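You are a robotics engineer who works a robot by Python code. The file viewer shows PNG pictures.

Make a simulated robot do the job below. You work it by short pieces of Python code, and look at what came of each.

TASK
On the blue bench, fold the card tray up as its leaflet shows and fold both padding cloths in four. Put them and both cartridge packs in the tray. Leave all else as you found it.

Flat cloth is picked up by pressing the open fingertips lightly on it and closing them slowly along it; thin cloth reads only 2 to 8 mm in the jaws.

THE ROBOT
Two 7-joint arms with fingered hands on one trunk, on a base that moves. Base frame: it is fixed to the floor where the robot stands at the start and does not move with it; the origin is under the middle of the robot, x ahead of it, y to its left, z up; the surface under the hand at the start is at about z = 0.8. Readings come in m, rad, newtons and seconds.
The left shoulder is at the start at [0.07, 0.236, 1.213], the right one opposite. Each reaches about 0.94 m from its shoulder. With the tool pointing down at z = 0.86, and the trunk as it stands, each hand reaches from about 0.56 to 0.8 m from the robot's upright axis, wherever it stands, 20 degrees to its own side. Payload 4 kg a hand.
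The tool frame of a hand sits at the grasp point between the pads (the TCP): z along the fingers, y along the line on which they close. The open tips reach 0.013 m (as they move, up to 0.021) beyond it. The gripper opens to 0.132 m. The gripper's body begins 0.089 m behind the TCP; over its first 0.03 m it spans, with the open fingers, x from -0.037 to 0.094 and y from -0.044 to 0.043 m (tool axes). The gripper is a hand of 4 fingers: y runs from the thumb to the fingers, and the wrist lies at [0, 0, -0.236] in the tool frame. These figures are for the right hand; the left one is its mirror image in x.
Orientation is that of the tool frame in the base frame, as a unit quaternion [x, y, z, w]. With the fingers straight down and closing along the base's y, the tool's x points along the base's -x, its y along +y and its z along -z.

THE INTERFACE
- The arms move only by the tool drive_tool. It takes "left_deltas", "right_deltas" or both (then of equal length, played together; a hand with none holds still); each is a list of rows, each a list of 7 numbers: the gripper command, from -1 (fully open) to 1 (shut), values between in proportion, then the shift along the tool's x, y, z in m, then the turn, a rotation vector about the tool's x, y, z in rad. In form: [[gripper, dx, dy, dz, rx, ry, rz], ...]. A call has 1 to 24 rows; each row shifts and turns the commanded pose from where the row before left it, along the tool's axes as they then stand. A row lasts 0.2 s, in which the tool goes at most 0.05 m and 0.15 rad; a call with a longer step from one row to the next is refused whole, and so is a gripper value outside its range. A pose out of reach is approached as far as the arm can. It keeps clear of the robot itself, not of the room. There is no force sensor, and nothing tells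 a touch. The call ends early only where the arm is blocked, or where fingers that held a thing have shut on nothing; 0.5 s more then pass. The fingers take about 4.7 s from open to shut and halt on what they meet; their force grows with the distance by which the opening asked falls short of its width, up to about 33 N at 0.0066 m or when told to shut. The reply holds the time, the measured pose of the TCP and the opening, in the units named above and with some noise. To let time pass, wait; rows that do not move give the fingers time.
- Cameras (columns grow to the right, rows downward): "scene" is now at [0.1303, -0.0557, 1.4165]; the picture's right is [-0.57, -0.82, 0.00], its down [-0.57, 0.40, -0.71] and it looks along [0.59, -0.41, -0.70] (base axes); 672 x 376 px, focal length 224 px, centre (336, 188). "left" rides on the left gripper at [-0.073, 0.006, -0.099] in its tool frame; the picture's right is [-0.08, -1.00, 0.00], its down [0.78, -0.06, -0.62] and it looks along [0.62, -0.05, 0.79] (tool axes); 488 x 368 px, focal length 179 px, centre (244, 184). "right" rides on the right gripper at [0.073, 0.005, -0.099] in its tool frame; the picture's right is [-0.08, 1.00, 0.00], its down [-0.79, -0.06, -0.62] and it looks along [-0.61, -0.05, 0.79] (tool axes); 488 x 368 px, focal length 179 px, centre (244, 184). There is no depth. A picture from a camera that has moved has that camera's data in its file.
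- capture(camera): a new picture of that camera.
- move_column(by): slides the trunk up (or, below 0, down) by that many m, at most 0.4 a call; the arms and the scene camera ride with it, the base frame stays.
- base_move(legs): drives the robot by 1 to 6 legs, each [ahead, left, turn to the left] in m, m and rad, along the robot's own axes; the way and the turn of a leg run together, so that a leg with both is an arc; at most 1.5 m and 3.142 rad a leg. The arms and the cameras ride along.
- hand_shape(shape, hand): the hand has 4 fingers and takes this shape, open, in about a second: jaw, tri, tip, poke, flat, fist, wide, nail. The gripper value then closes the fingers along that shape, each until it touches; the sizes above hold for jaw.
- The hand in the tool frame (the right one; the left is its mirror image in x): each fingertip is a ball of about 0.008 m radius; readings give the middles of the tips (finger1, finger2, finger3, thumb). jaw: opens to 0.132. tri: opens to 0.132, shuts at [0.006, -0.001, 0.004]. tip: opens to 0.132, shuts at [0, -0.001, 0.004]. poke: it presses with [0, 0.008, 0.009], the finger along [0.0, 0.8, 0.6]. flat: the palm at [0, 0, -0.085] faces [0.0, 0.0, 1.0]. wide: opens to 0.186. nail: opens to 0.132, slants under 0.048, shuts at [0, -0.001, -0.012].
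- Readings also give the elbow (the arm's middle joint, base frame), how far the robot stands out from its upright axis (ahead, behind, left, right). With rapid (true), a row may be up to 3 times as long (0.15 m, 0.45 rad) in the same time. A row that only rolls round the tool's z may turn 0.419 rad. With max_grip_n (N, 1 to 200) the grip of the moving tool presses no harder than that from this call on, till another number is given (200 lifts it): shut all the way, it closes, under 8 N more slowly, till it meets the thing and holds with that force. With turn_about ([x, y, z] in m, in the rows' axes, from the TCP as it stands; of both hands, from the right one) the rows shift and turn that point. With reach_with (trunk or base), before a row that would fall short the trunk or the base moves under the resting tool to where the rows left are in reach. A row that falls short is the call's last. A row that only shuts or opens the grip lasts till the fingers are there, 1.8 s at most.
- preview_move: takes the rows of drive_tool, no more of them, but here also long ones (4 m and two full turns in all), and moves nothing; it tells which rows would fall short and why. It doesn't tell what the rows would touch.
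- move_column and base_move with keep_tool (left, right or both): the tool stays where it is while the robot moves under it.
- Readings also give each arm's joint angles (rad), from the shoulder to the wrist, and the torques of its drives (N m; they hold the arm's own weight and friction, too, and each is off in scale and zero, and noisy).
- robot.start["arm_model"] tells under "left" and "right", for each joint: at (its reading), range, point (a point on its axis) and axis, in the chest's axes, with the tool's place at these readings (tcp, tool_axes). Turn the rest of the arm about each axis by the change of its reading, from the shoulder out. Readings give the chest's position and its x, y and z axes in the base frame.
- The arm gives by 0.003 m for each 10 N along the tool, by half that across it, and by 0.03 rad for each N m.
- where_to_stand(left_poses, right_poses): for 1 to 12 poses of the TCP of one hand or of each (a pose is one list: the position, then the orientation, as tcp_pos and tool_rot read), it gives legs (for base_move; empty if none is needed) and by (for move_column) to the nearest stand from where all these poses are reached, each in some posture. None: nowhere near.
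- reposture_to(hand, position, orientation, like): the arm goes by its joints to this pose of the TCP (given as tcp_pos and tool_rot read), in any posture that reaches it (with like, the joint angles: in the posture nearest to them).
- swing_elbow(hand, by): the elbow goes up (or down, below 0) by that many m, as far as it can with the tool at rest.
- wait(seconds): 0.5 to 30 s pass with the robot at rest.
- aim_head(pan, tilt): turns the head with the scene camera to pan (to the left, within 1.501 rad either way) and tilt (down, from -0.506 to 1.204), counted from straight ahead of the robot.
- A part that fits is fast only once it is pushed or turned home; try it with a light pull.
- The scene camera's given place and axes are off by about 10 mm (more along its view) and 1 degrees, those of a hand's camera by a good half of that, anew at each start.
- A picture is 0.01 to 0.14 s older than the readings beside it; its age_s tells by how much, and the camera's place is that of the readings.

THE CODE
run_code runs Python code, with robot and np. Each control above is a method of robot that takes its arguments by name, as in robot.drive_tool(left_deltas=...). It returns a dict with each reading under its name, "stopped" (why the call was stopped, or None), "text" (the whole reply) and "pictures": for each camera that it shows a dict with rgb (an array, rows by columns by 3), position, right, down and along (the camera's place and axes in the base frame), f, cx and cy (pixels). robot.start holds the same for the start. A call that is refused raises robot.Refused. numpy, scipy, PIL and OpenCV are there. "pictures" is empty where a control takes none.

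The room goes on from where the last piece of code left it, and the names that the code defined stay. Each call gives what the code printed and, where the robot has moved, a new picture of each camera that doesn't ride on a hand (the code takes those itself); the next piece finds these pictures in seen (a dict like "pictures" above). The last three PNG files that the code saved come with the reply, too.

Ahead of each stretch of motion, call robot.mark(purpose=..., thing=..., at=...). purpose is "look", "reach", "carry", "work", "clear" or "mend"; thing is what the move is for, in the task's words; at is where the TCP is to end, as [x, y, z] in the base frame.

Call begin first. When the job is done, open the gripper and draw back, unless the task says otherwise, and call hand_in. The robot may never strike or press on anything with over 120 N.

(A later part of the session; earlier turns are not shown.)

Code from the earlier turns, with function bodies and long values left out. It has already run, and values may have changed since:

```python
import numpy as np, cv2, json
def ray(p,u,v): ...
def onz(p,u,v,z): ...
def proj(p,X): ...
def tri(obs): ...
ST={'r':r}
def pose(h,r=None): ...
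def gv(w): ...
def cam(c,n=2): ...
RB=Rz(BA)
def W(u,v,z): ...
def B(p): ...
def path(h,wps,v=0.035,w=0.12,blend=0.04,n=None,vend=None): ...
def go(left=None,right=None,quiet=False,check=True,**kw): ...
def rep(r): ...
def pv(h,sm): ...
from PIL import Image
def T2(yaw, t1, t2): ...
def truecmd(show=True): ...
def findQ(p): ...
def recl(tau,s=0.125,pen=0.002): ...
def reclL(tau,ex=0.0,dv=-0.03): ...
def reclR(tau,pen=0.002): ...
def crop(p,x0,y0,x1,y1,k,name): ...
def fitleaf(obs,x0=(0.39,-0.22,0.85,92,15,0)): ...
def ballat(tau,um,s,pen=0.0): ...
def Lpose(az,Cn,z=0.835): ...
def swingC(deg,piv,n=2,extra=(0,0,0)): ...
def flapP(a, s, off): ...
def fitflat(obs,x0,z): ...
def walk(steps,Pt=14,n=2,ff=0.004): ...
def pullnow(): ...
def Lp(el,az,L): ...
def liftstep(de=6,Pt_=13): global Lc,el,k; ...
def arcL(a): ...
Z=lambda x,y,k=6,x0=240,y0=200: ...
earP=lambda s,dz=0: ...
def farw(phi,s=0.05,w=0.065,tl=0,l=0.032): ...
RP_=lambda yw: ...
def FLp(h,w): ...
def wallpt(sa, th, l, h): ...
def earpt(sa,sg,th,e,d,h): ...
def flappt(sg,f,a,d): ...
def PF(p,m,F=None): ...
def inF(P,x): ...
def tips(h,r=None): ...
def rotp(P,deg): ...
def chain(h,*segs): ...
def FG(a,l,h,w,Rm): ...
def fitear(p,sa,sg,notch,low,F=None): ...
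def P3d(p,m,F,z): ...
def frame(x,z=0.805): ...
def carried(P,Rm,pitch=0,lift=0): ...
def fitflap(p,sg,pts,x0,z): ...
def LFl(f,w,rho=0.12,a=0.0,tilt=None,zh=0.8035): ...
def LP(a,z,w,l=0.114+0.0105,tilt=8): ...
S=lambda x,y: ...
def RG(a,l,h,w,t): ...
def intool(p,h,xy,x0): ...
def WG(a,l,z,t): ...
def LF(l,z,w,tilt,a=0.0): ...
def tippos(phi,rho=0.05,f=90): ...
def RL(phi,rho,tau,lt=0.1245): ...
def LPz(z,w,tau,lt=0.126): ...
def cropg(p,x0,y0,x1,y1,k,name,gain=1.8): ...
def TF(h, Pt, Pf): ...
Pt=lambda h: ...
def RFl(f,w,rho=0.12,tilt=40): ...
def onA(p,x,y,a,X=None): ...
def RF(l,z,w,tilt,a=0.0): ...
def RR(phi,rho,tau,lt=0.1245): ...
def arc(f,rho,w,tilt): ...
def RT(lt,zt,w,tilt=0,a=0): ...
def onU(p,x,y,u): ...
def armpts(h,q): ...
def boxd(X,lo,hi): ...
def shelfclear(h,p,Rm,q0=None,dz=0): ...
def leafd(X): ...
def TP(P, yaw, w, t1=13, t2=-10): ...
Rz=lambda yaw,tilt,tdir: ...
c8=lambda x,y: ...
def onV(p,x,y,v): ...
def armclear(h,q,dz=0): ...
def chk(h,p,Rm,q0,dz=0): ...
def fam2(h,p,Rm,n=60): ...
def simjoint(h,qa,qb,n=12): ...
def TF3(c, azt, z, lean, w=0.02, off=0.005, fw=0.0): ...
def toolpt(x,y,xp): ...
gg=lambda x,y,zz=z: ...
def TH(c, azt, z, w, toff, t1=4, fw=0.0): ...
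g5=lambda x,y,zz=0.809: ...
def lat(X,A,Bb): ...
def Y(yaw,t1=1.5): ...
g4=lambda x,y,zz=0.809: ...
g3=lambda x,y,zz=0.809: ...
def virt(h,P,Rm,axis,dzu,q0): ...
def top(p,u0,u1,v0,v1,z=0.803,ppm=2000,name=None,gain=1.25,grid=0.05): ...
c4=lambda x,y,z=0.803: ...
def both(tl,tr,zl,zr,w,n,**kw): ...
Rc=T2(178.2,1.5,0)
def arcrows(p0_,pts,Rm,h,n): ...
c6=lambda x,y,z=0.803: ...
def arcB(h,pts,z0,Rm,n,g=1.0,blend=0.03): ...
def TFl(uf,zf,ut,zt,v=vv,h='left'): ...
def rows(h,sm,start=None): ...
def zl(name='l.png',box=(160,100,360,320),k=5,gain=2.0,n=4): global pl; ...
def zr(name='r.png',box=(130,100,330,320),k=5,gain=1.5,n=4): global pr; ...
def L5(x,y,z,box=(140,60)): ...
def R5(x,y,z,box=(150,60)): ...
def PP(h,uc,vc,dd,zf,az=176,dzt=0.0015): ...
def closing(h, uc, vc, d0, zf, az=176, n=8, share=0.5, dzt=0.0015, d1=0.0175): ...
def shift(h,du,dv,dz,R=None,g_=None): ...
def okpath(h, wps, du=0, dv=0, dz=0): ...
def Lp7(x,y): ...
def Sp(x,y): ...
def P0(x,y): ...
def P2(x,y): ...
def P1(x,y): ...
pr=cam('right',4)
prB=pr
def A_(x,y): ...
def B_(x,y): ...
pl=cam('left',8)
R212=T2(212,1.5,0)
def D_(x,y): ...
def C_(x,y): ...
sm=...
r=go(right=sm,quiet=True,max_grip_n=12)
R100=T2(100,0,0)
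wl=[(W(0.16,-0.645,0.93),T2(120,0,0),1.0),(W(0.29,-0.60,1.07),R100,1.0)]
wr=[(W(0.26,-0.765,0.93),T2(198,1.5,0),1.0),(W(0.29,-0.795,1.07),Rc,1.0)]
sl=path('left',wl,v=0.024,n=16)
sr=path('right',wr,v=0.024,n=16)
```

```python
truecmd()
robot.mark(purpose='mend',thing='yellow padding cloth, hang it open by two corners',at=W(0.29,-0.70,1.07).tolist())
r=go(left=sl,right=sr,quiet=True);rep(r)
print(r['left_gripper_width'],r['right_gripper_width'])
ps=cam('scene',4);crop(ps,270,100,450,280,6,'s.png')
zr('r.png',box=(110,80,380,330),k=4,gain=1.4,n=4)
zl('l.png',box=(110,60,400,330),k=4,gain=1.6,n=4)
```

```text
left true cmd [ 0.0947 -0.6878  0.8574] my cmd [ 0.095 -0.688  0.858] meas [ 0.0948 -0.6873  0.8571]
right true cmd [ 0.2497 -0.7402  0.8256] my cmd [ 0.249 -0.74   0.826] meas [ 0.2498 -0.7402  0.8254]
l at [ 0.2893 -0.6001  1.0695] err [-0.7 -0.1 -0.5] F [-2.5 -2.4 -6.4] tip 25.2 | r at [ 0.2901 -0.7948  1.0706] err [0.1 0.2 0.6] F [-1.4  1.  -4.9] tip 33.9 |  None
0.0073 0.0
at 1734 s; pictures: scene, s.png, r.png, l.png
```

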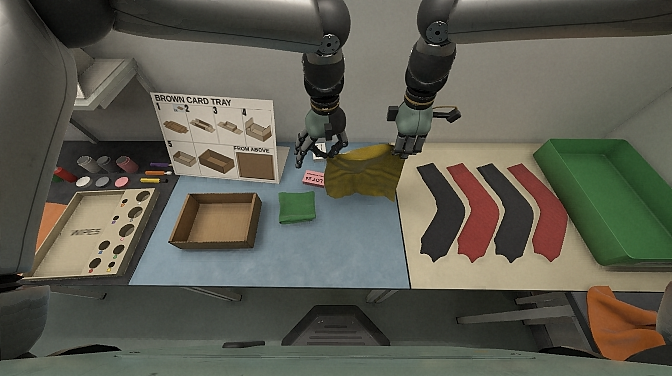

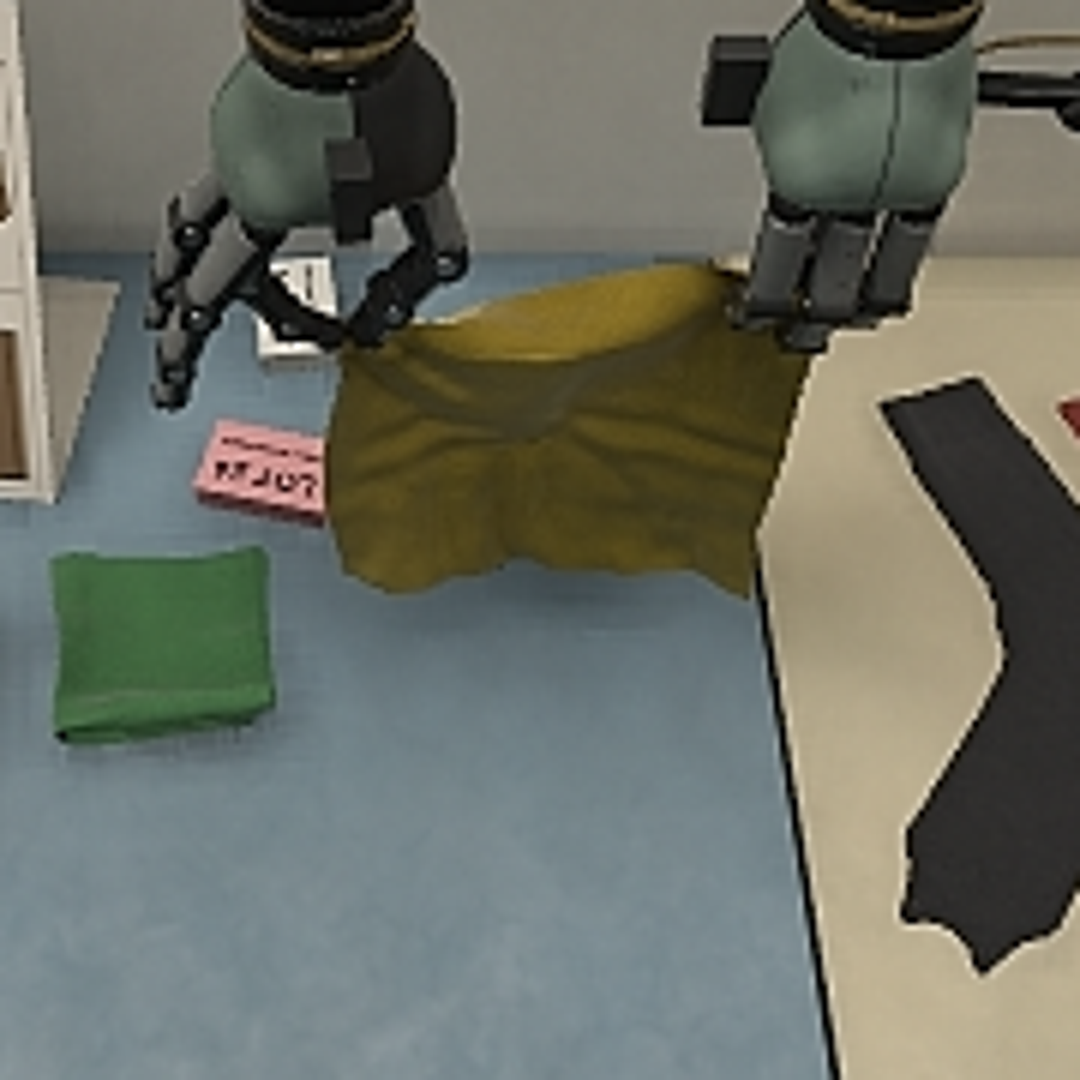

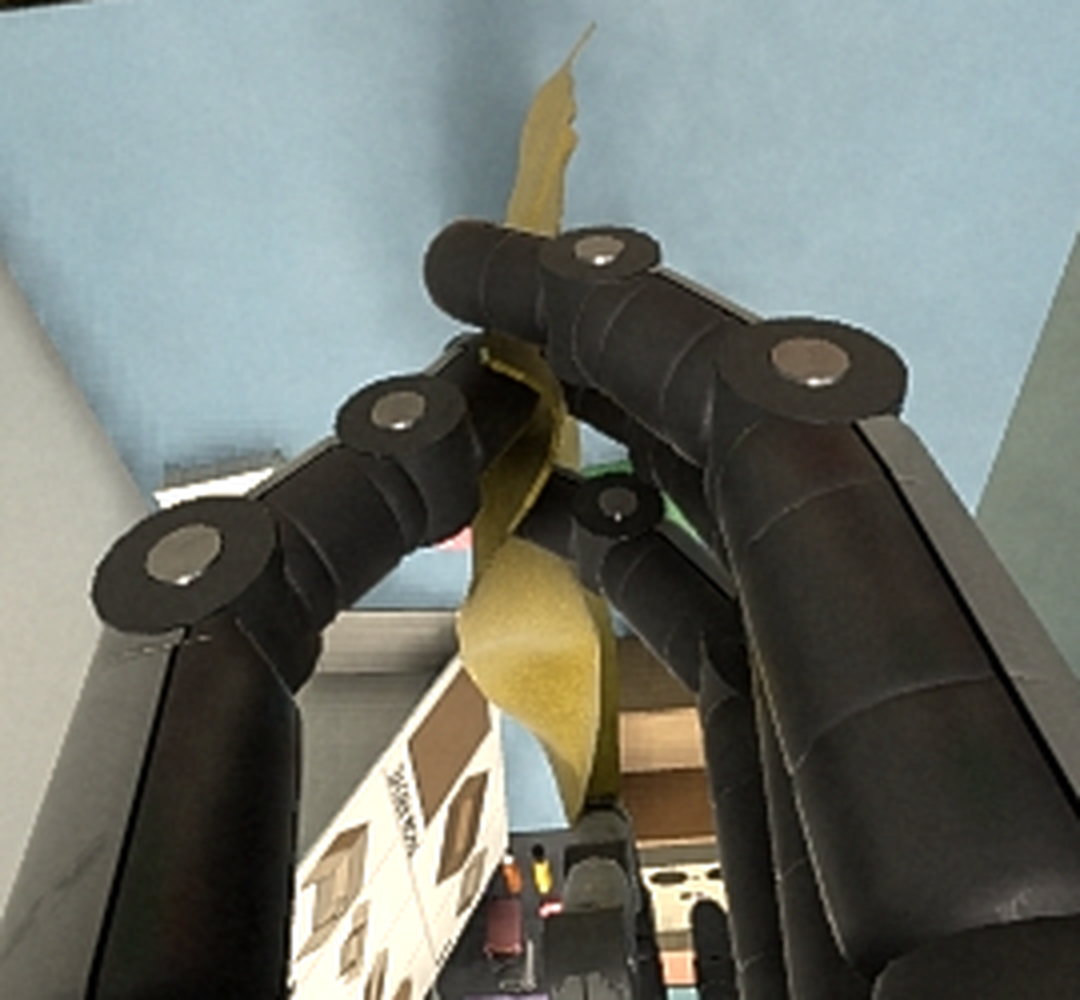

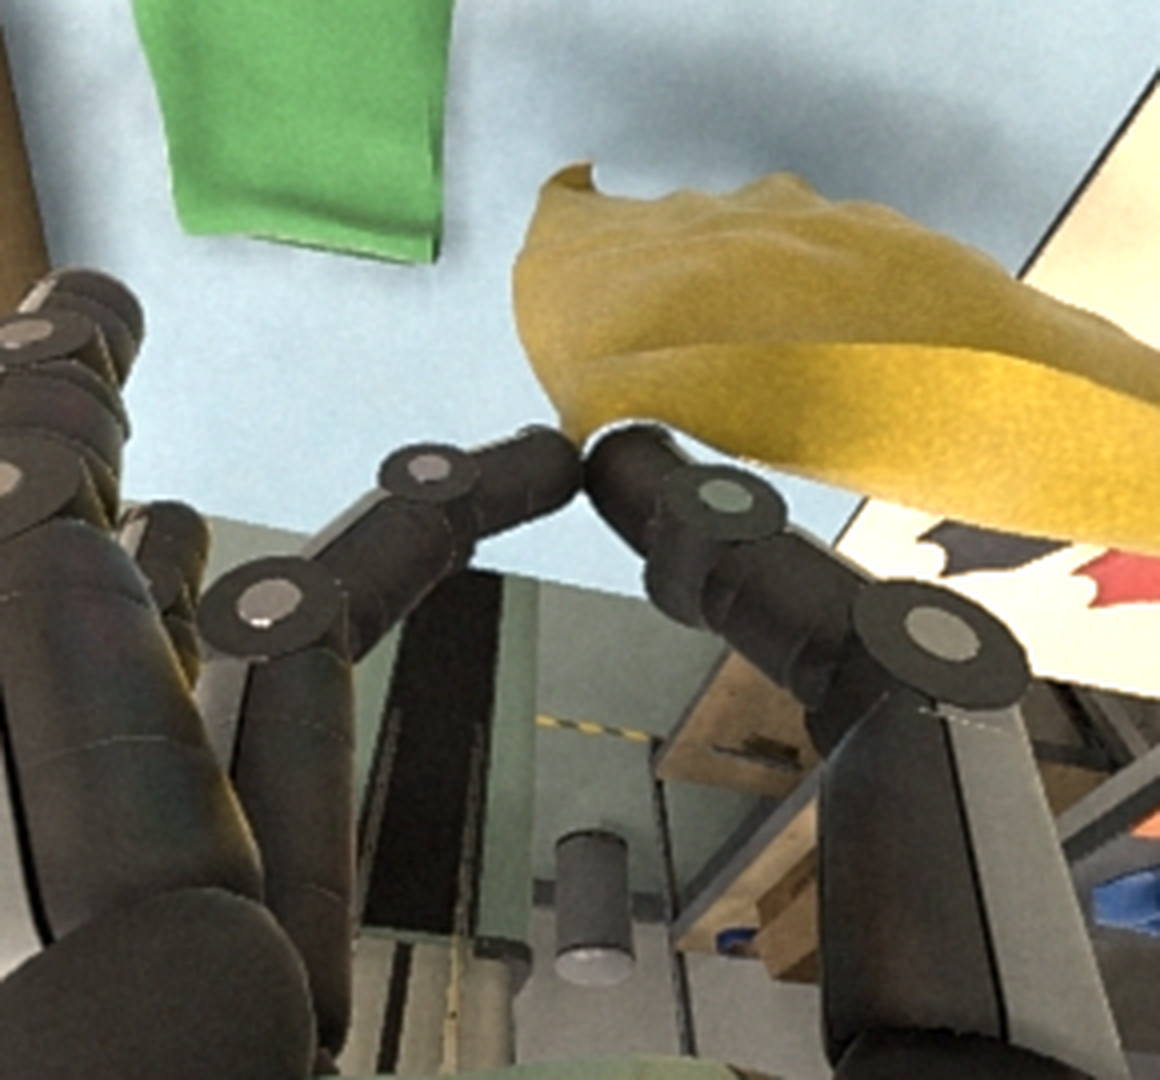

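```python
X,e=tri([(ps,270+750/6-.42,100+597/6-.42),(pr,110+593/4-.38,80+22/4-.38)]);print('BR',np.round(B(X),3),e)
def onu(p,x,y,u):
    o,d=ray(p,x,y);ob=B(o);db=RB.T@d;return ob+db*(u-ob[0])/db[0]
for (x,y) in [(750,597),(520,560),(395,595),(345,570),(330,450),(345,345),(810,355),(720,262),(530,360)]:
    print((x,y),np.round(onu(ps,270+x/6,100+y/6,0.29),3))
for (x,y) in [(588,163),(545,185),(785,172)]:
    print((x,y),np.round(onu(pl,110+x/4,60+y/4,0.29),3),np.round(B(onz(pl,110+x/4,60+y/4,0.83)),3))
print(ST['r']['text'][:1500])
```

```text
BR [ 0.264 -0.815  0.876] [array([-0.1, -0. ]), array([ 0.1, -0.1])]
(750, 597) [ 0.29  -0.83   0.828]
(520, 560) [ 0.29  -0.691  0.868]
(395, 595) [ 0.29  -0.619  0.827]
(345, 570) [ 0.29  -0.591  0.855]
(330, 450) [ 0.29  -0.587  0.973]
(345, 345) [ 0.29  -0.598  1.054]
(810, 355) [ 0.29  -0.81   1.049]
(720, 262) [ 0.29  -0.757  1.108]
(530, 360) [ 0.29  -0.683  1.044]
(588, 163) [ 0.29  -0.612  0.834] [ 0.289 -0.613  0.83 ]
(545, 185) [ 0.29  -0.594  0.885] [ 0.276 -0.596  0.83 ]
(785, 172) [ 0.29  -0.731  0.737] [ 0.306 -0.698  0.83 ]
time: 1733.3
left_tcp_pos: [0.4186, -0.4315, 1.0695]
left_tool_rot: [-0.005, 1.0, 0.001, 0.0]
left_gripper_width: 0.0073
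left_shape: tip
left_fingertips: [[-0.0234, 0.0788, 0.0032], [0.0007, 0.0055, 0.0035], [0.0232, 0.078, 0.0041], [-0.0001, -0.0114, 0.0036]]
left_joint angles: [1.932, 0.15, -1.988, 1.527, -1.227, 0.368, -1.611]
left_joint torques: [15.95, 3.2, 3.94, -0.09, -0.19, -0.19, 0.02]
left_elbow: [0.308, -0.172, 1.458]
right_tcp_pos: [0.3878, -0.6237, 1.0706]
right_tool_rot: [-0.636, 0.771, 0.01, -0.01]
right_gripper_width: 0.0
right_shape: jaw
right_fingertips: [[0.023, -0.006, 0.0014], [0.0003, 0.0088, 0.0083], [-0.0232, -0.0047, 0.0027], [0.0003, -0.0074, 0.0039]]
right_joint angles: [2.002, 0.506, -2.098, 1.707, -1.227, 0.351, -0.375]
right_joint torques: [18.97, 0.4, 7.21, -2.95, -0.42, -0.01, -0.04]
right_elbow: [0.1759, -0.798, 1.465]
left joints allow a turn about the tool's z of: [1.745, -4.712]
right joints allow a turn about the tool's z of: [3.316, -2.793]
trunk travel left (down, up): [-0.826, 0.114]
robot x, y, heading: [-0.1276, -0.3695, -0.153]
stands out: [0.65, 0.29, 0.33, 0.46]
chest position: [-0.1213, -0.3687, 1.3468]
chest axes: [[0.9884, -0.1516, -0.0043], [0.1516, 0.9884, 0.0007], [0.0041, -0.0013, 1.0]]
head pan, tilt: [-0.002, 0.998]
at 1734 s; pictures: none, as the robot has not moved
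```

```python
psA=ps;prA=pr;plA=pl
robot.mark(purpose='work',thing='yellow padding cloth, lay and fold in half',at=W(0.355,-0.708,1.06).tolist())
sl=path('left',[(W(0.355,-0.598,1.068),R100,1.0)],v=0.012,n=7);sr=path('right',[(W(0.355,-0.816,1.052),Rc,1.0)],v=0.012,n=7)
print(pv('left',sl)[:200]);print(pv('right',sr)[:200])
r=go(left=sl,right=sr,quiet=True);rep(r)
ps=cam('scene',4);crop(ps,290,90,440,240,7,'s.png')
zr('r.png',box=(150,50,350,300),k=4,gain=1.4,n=4)
zl('l.png',box=(150,60,450,260),k=4,gain=1.6,n=4)
```

```text
every row is in reach
every row is in reach
l at [ 0.3544 -0.5994  1.0681] err [-0.6 -1.4  0.1] F [-2.5 -5.7 -8.4] tip 25.2 | r at [ 0.3561 -0.8147  1.0524] err [1.1 1.3 0.4] F [-2.2  3.9 -8. ] tip 33.9 |  None
at 1737 s; pictures: scene, s.png, r.png, l.png
```

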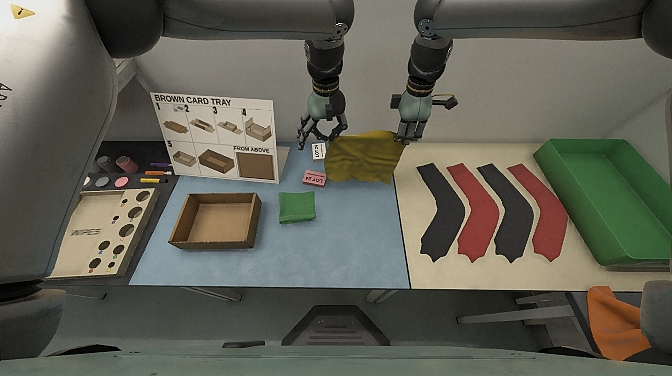

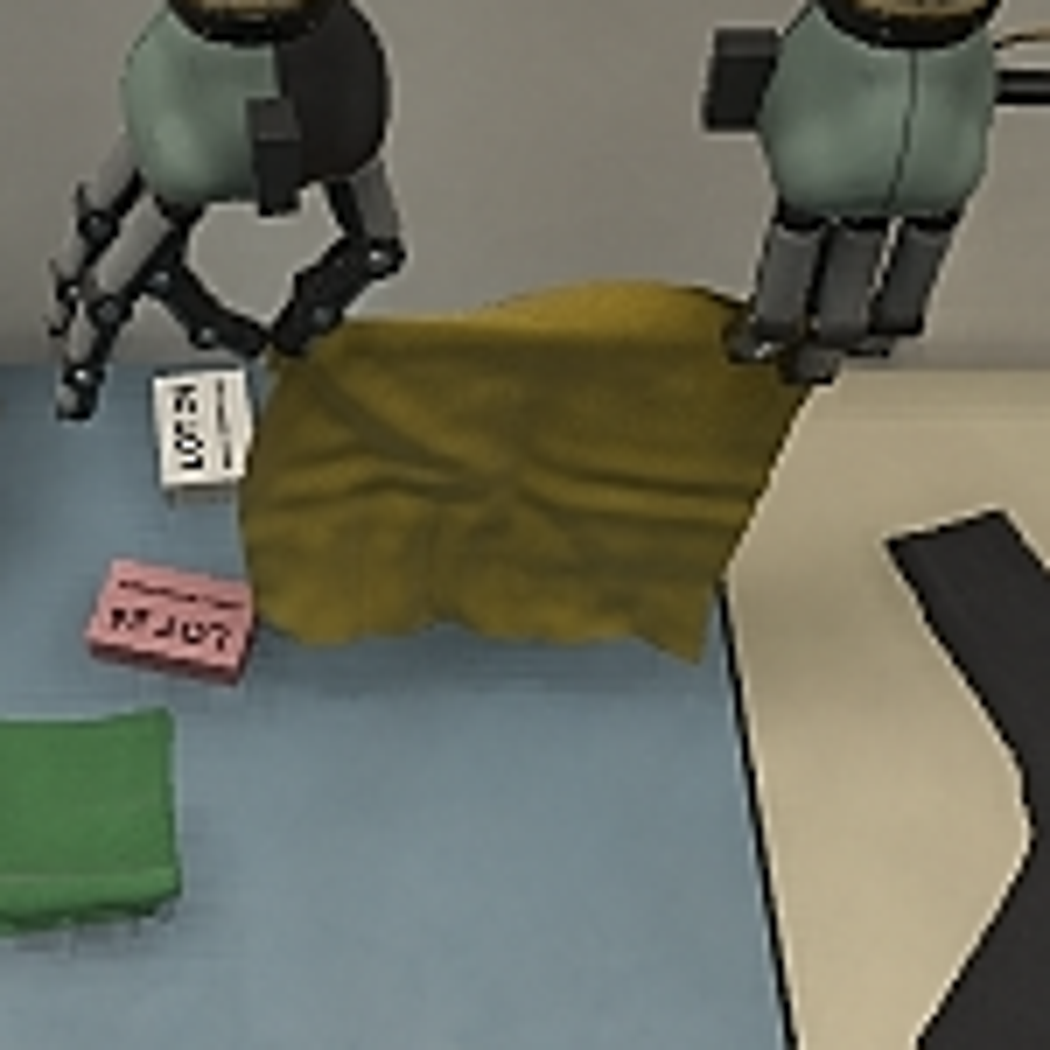

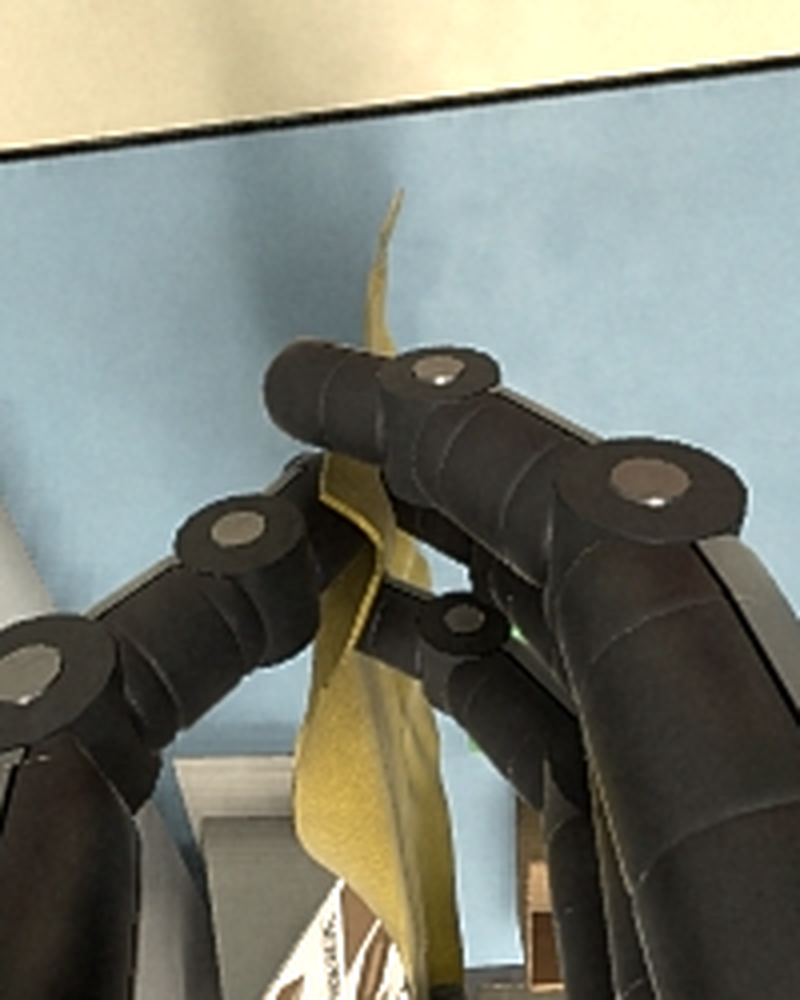

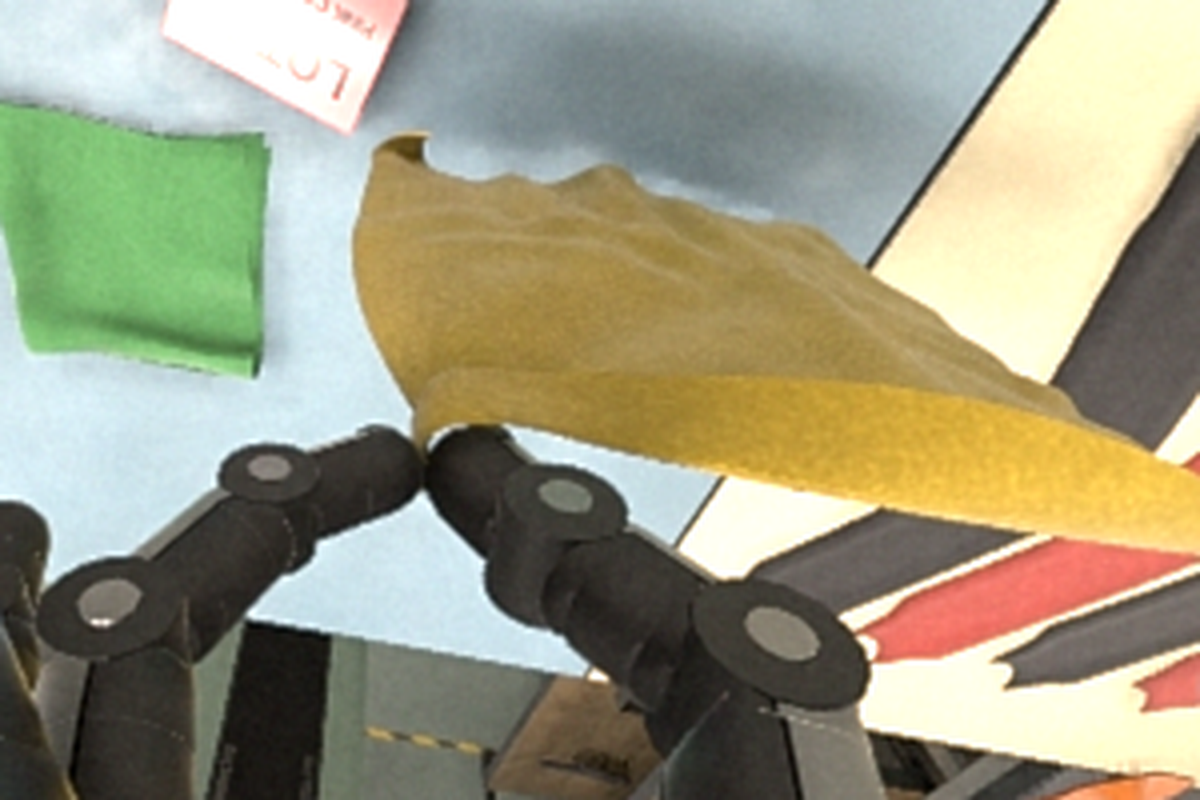

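```python
S_=lambda x,y:(ps,290+x/7-.43,90+y/7-.43)
X,e=tri([S_(697,665),(pr,150+402/4-.38,50+188/4-.38)]);print('BR',np.round(B(X),3),e)
X,e=tri([S_(440,620),(pl,150+612/4-.38,60+165/4-.38)]);print('mid',np.round(B(X),3),e)
X,e=tri([S_(255,600),(pl,150+375/4-.38,60+150/4-.38)]);print('BL',np.round(B(X),3),e)
X,e=tri([S_(630,635),(pl,150+810/4-.38,60+225/4-.38)]);print('3/4',np.round(B(X),3),e)
X,e=tri([S_(320,645),(pl,150+450/4-.38,60+172/4-.38)]);print('1/4',np.round(B(X),3),e)
print(np.round(B(onz(pl,150+430/4,60+132/4,0.85)),3))
for (x,y) in [(170,710),(180,890)]: print('green',np.round(B(onz(ps,290+x/7,90+y/7,0.812)),3))
for (x,y) in [(120,560),(255,585),(237,660),(87,635)]: print('pink',np.round(B(onz(ps,290+x/7,90+y/7,0.823)),3))
for (x,y) in [(155,372),(245,368),(245,483),(160,490)]: print('white',np.round(B(onz(ps,290+x/7,90+y/7,0.825)),3))
```

```text
BR [ 0.344 -0.815  0.841] [array([0.5, 0.4]), array([-0.7,  1.4])]
mid [ 0.374 -0.683  0.841] [array([ 0.7, -0.3]), array([-1.7, -0. ])]
BL [ 0.363 -0.585  0.871] [array([ 0.4, -0. ]), array([-0.9, -0.1])]
3/4 [ 0.37  -0.783  0.834] [array([ 0.3, -0.2]), array([-1.,  0.])]
1/4 [ 0.356 -0.618  0.842] [array([ 0.5, -0.1]), array([-1. , -0.1])]
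[ 0.37  -0.607  0.85 ]
green [ 0.331 -0.538  0.812]
green [ 0.226 -0.55   0.812]
pink [ 0.423 -0.505  0.823]
pink [ 0.406 -0.581  0.823]
pink [ 0.356 -0.573  0.823]
pink [ 0.372 -0.492  0.823]
white [ 0.565 -0.515  0.825]
white [ 0.569 -0.57   0.825]
white [ 0.478 -0.573  0.825]
white [ 0.472 -0.524  0.825]
at 1737 s; pictures: none, as the robot has not moved
```

```python
R100t=T2(100,12,0)
pts=[(0.34,1.043),(0.225,1.014),(0.19,0.994),(0.155,0.962),(0.125,0.928)]
Rl=[R100,T2(100,4,0),T2(100,6,0),T2(100,8,0),T2(100,10,0)]
sl=path('left',[(W(u,-0.601,z),Rq,1.0) for (u,z),Rq in zip(pts,Rl)],v=0.018,w=0.5,blend=0.02,n=20)
sr=path('right',[(W(u,-0.814,z-0.016),Rc,1.0) for u,z in pts],v=0.018,blend=0.02,n=20)
print(np.round([B(a[0])[0]-B(b[0])[0] for a,b in zip(sl,sr)],4))
a,b=pv('left',sl),pv('right',sr);print(a[:150],b[:150])
assert a.startswith('every') and b.startswith('every')
robot.mark(purpose='work',thing='yellow padding cloth, lay lower half',at=W(0.125,-0.708,0.92).tolist())
r=go(left=sl,right=sr,quiet=True);rep(r)
ps=cam('scene',4);crop(ps,290,150,440,300,7,'s.png')
zr('r.png',box=(60,50,360,300),k=4,gain=1.4,n=4)
zl('l.png',box=(150,0,488,260),k=4,gain=1.4,n=4)
```

```text
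[0.     0.     0.0001 0.0001 0.0001 0.0001 0.0001 0.     0.     0.     0.     0.     0.     0.     0.     0.     0.     0.     0.     0.    ]
every row is in reach every row is in reach
l at [ 0.1233 -0.6018  0.9273] err [-1.7 -0.8 -0.7] F [-1.5 -4.6 -2. ] tip 25.2 | r at [ 0.1247 -0.8138  0.9126] err [-0.3  0.2  0.6] F [-0.2  3.1  3.1] tip 33.9 |  None
at 1742 s; pictures: scene, s.png, r.png, l.png
```

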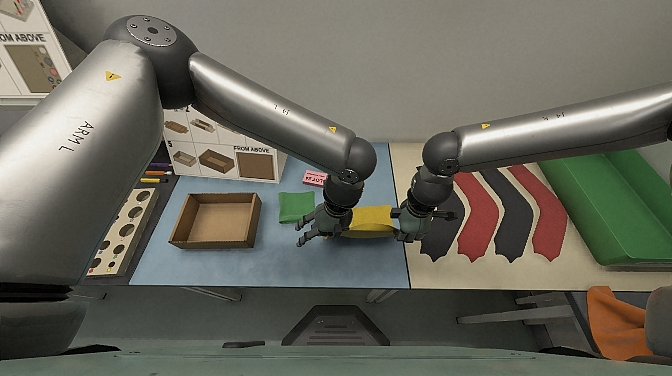

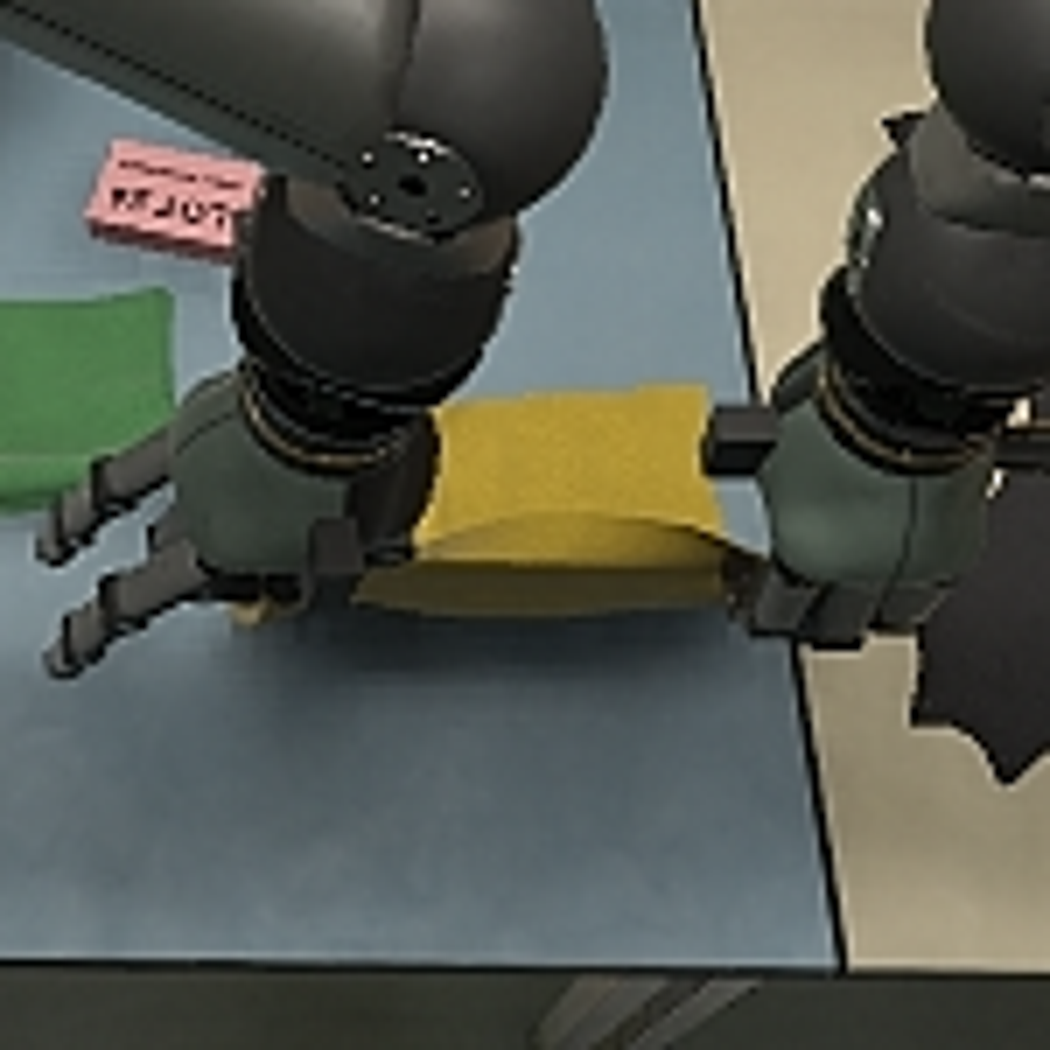

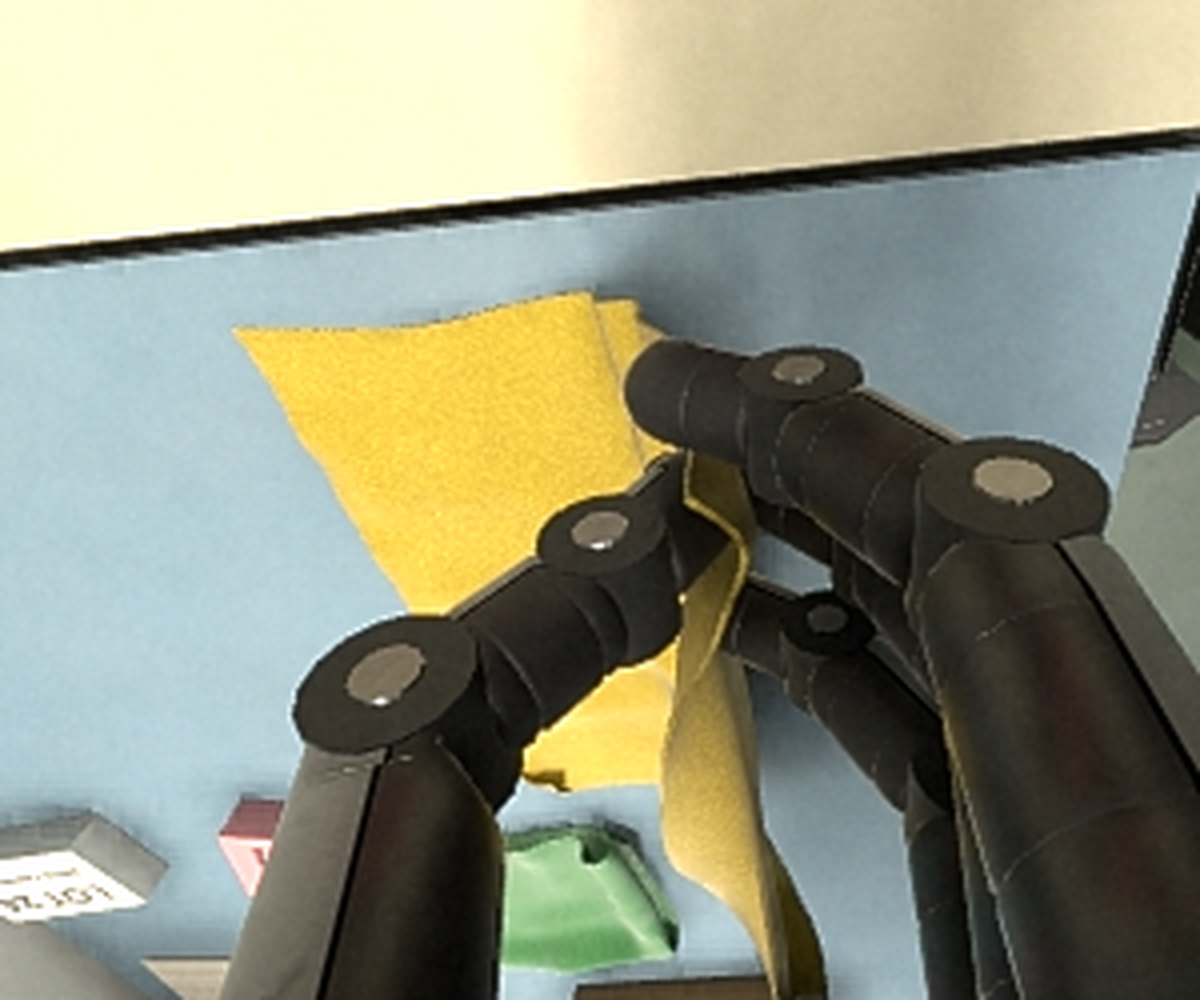

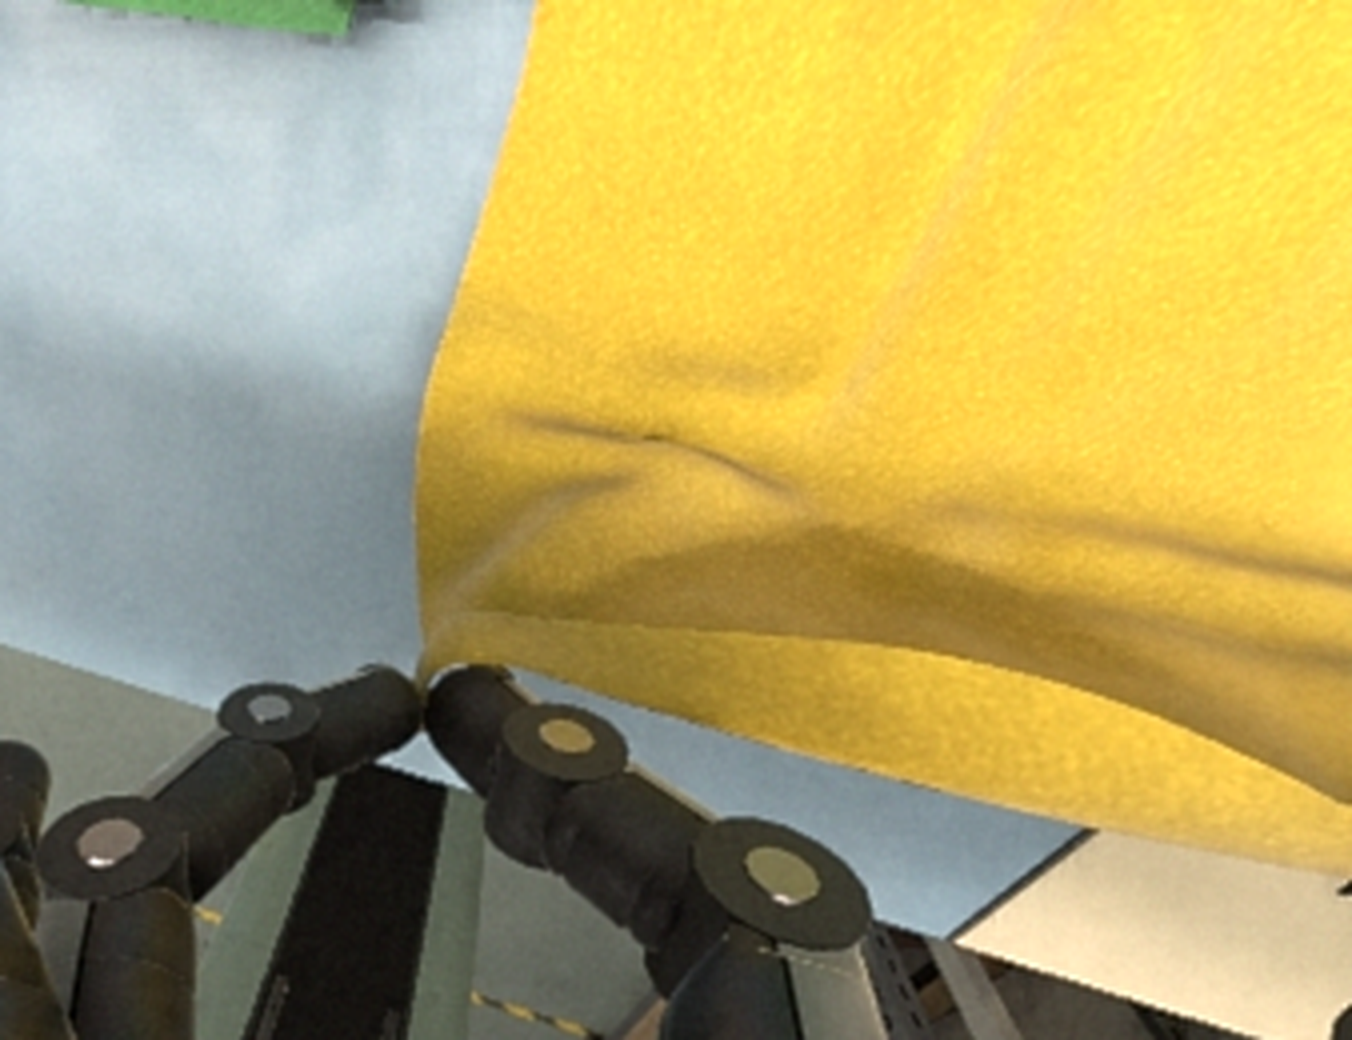

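```python
pr=cam('right',10)
for (x,y) in [(233,328),(410,610),(525,778),(568,790),(660,783),(590,293),(636,302),(420,325)]:
    print((x,y),np.round(B(onz(pr,60+x/4-.38,50+y/4-.38,0.805)),3))
for (x,y) in [(705,385),(440,408),(560,392)]:
    print('s',np.round(B(onz(ps,290+x/7-.43,150+y/7-.43,0.805)),3))
for (x,y) in [(538,0),(480,220),(430,380)]:
    print('l',np.round(B(onz(pl,150+x/4-.38,y/4-.38,0.805)),3))
im=np.clip(np.asarray(pr['rgb'],float)*1.2,0,255).astype(np.uint8)
Image.fromarray(im[215:300,170:255]).resize((85*12,85*12),Image.LANCZOS).save('r.png')
top(ps,0.05,0.40,-0.87,-0.40,ppm=2200,name='s.png');
```

```text
(233, 328) [ 0.272 -0.821  0.805]
(410, 610) [ 0.268 -0.704  0.805]
(525, 778) [ 0.259 -0.583  0.805]
(568, 790) [ 0.241 -0.57   0.805]
(660, 783) [ 0.193 -0.569  0.805]
(590, 293) [ 0.165 -0.818  0.805]
(636, 302) [ 0.153 -0.814  0.805]
(420, 325) [ 0.217 -0.815  0.805]
s [ 0.282 -0.817  0.805]
s [ 0.267 -0.68   0.805]
s [ 0.277 -0.742  0.805]
l [ 0.229 -0.583  0.805]
l [ 0.19  -0.583  0.805]
l [ 0.152 -0.58   0.805]
at 1742 s; pictures: r.png, s.png
```

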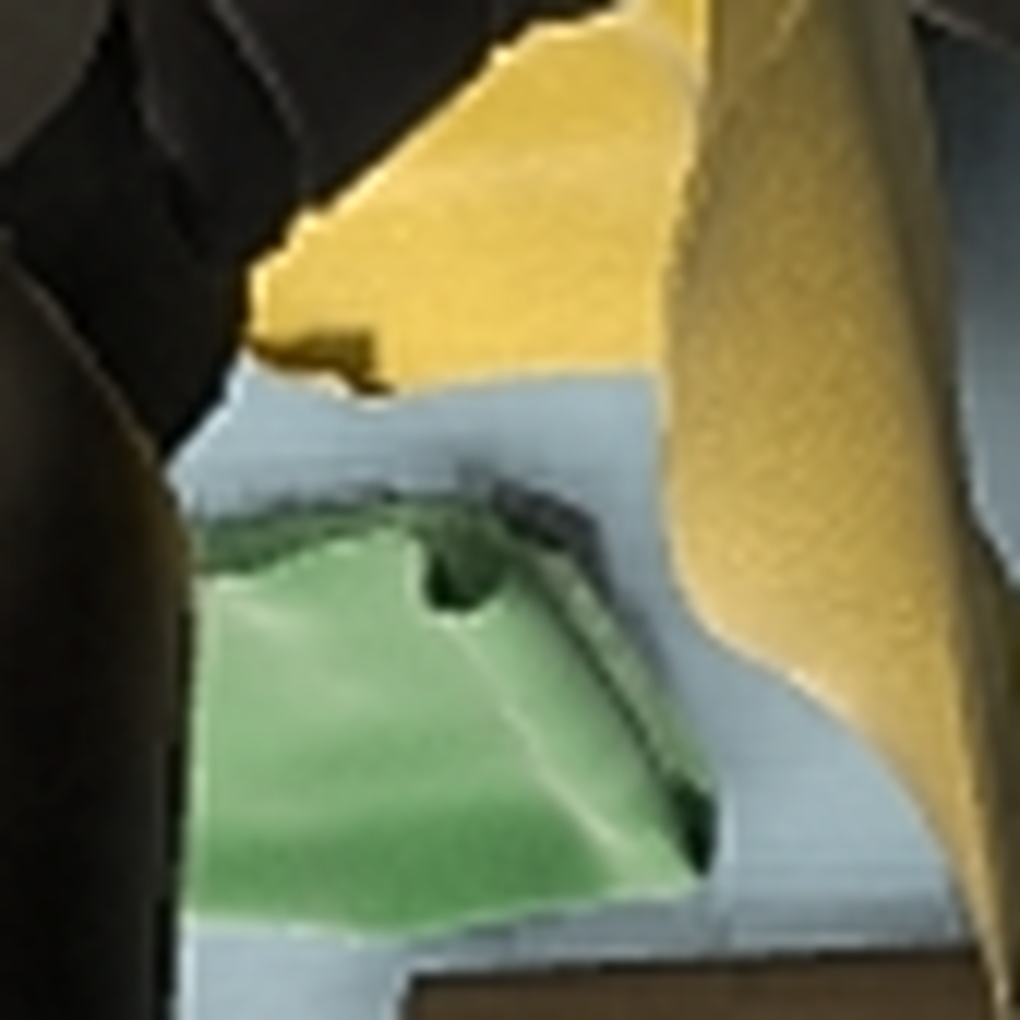

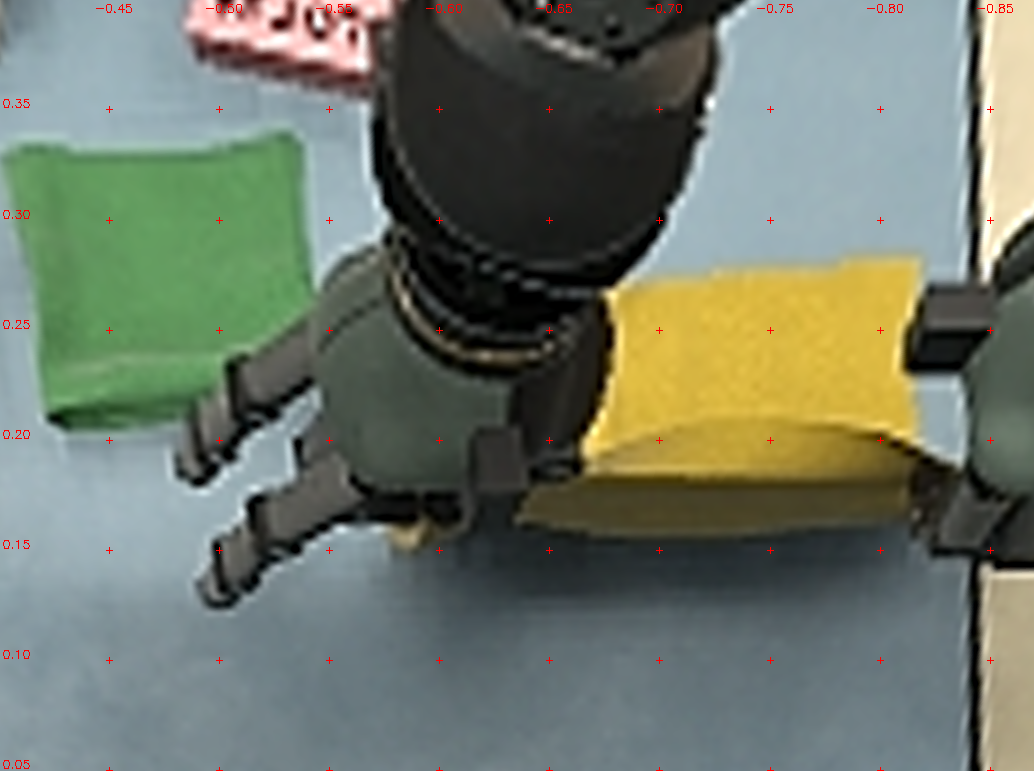

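```python
pts=[(0.165,0.928),(0.215,0.908),(0.252,0.872)]
vs=[0.003,0.007,0.011]
sl=path('left',[(W(u+0.002*i,-0.601+dv,z),R100t,1.0) for i,((u,z),dv) in enumerate(zip(pts,vs))],v=0.016,w=0.5,blend=0.03,n=11)
sr=path('right',[(W(u-0.002*i,-0.8135+dv,z-0.016+0.005*(i+1)),Rc,1.0) for i,((u,z),dv) in enumerate(zip(pts,vs))],v=0.016,blend=0.03,n=11)
a,b=pv('left',sl),pv('right',sr);print(a[:150],b[:150])
assert a.startswith('every') and b.startswith('every')
robot.mark(purpose='work',thing='yellow padding cloth, first fold',at=W(0.255,-0.696,0.83).tolist())
r=go(left=sl,right=sr,quiet=True);rep(r)
ps=cam('scene',4);crop(ps,290,150,440,300,7,'s.png')
zr('r.png',box=(120,60,420,320),k=4,gain=1.4,n=4)
zl('l.png',box=(150,60,488,300),k=4,gain=1.4,n=4)
```

```text
every row is in reach every row is in reach
l at [ 0.2552 -0.5908  0.8709] err [-0.8 -0.8 -1.1] F [-2.4 -4.  -4.1] tip 25.2 | r at [ 0.2485 -0.8025  0.8712] err [ 0.5 -0.   0.2] F [-1.1  2.7 -6.1] tip 33.9 |  None
at 1745 s; pictures: scene, s.png, r.png, l.png
```

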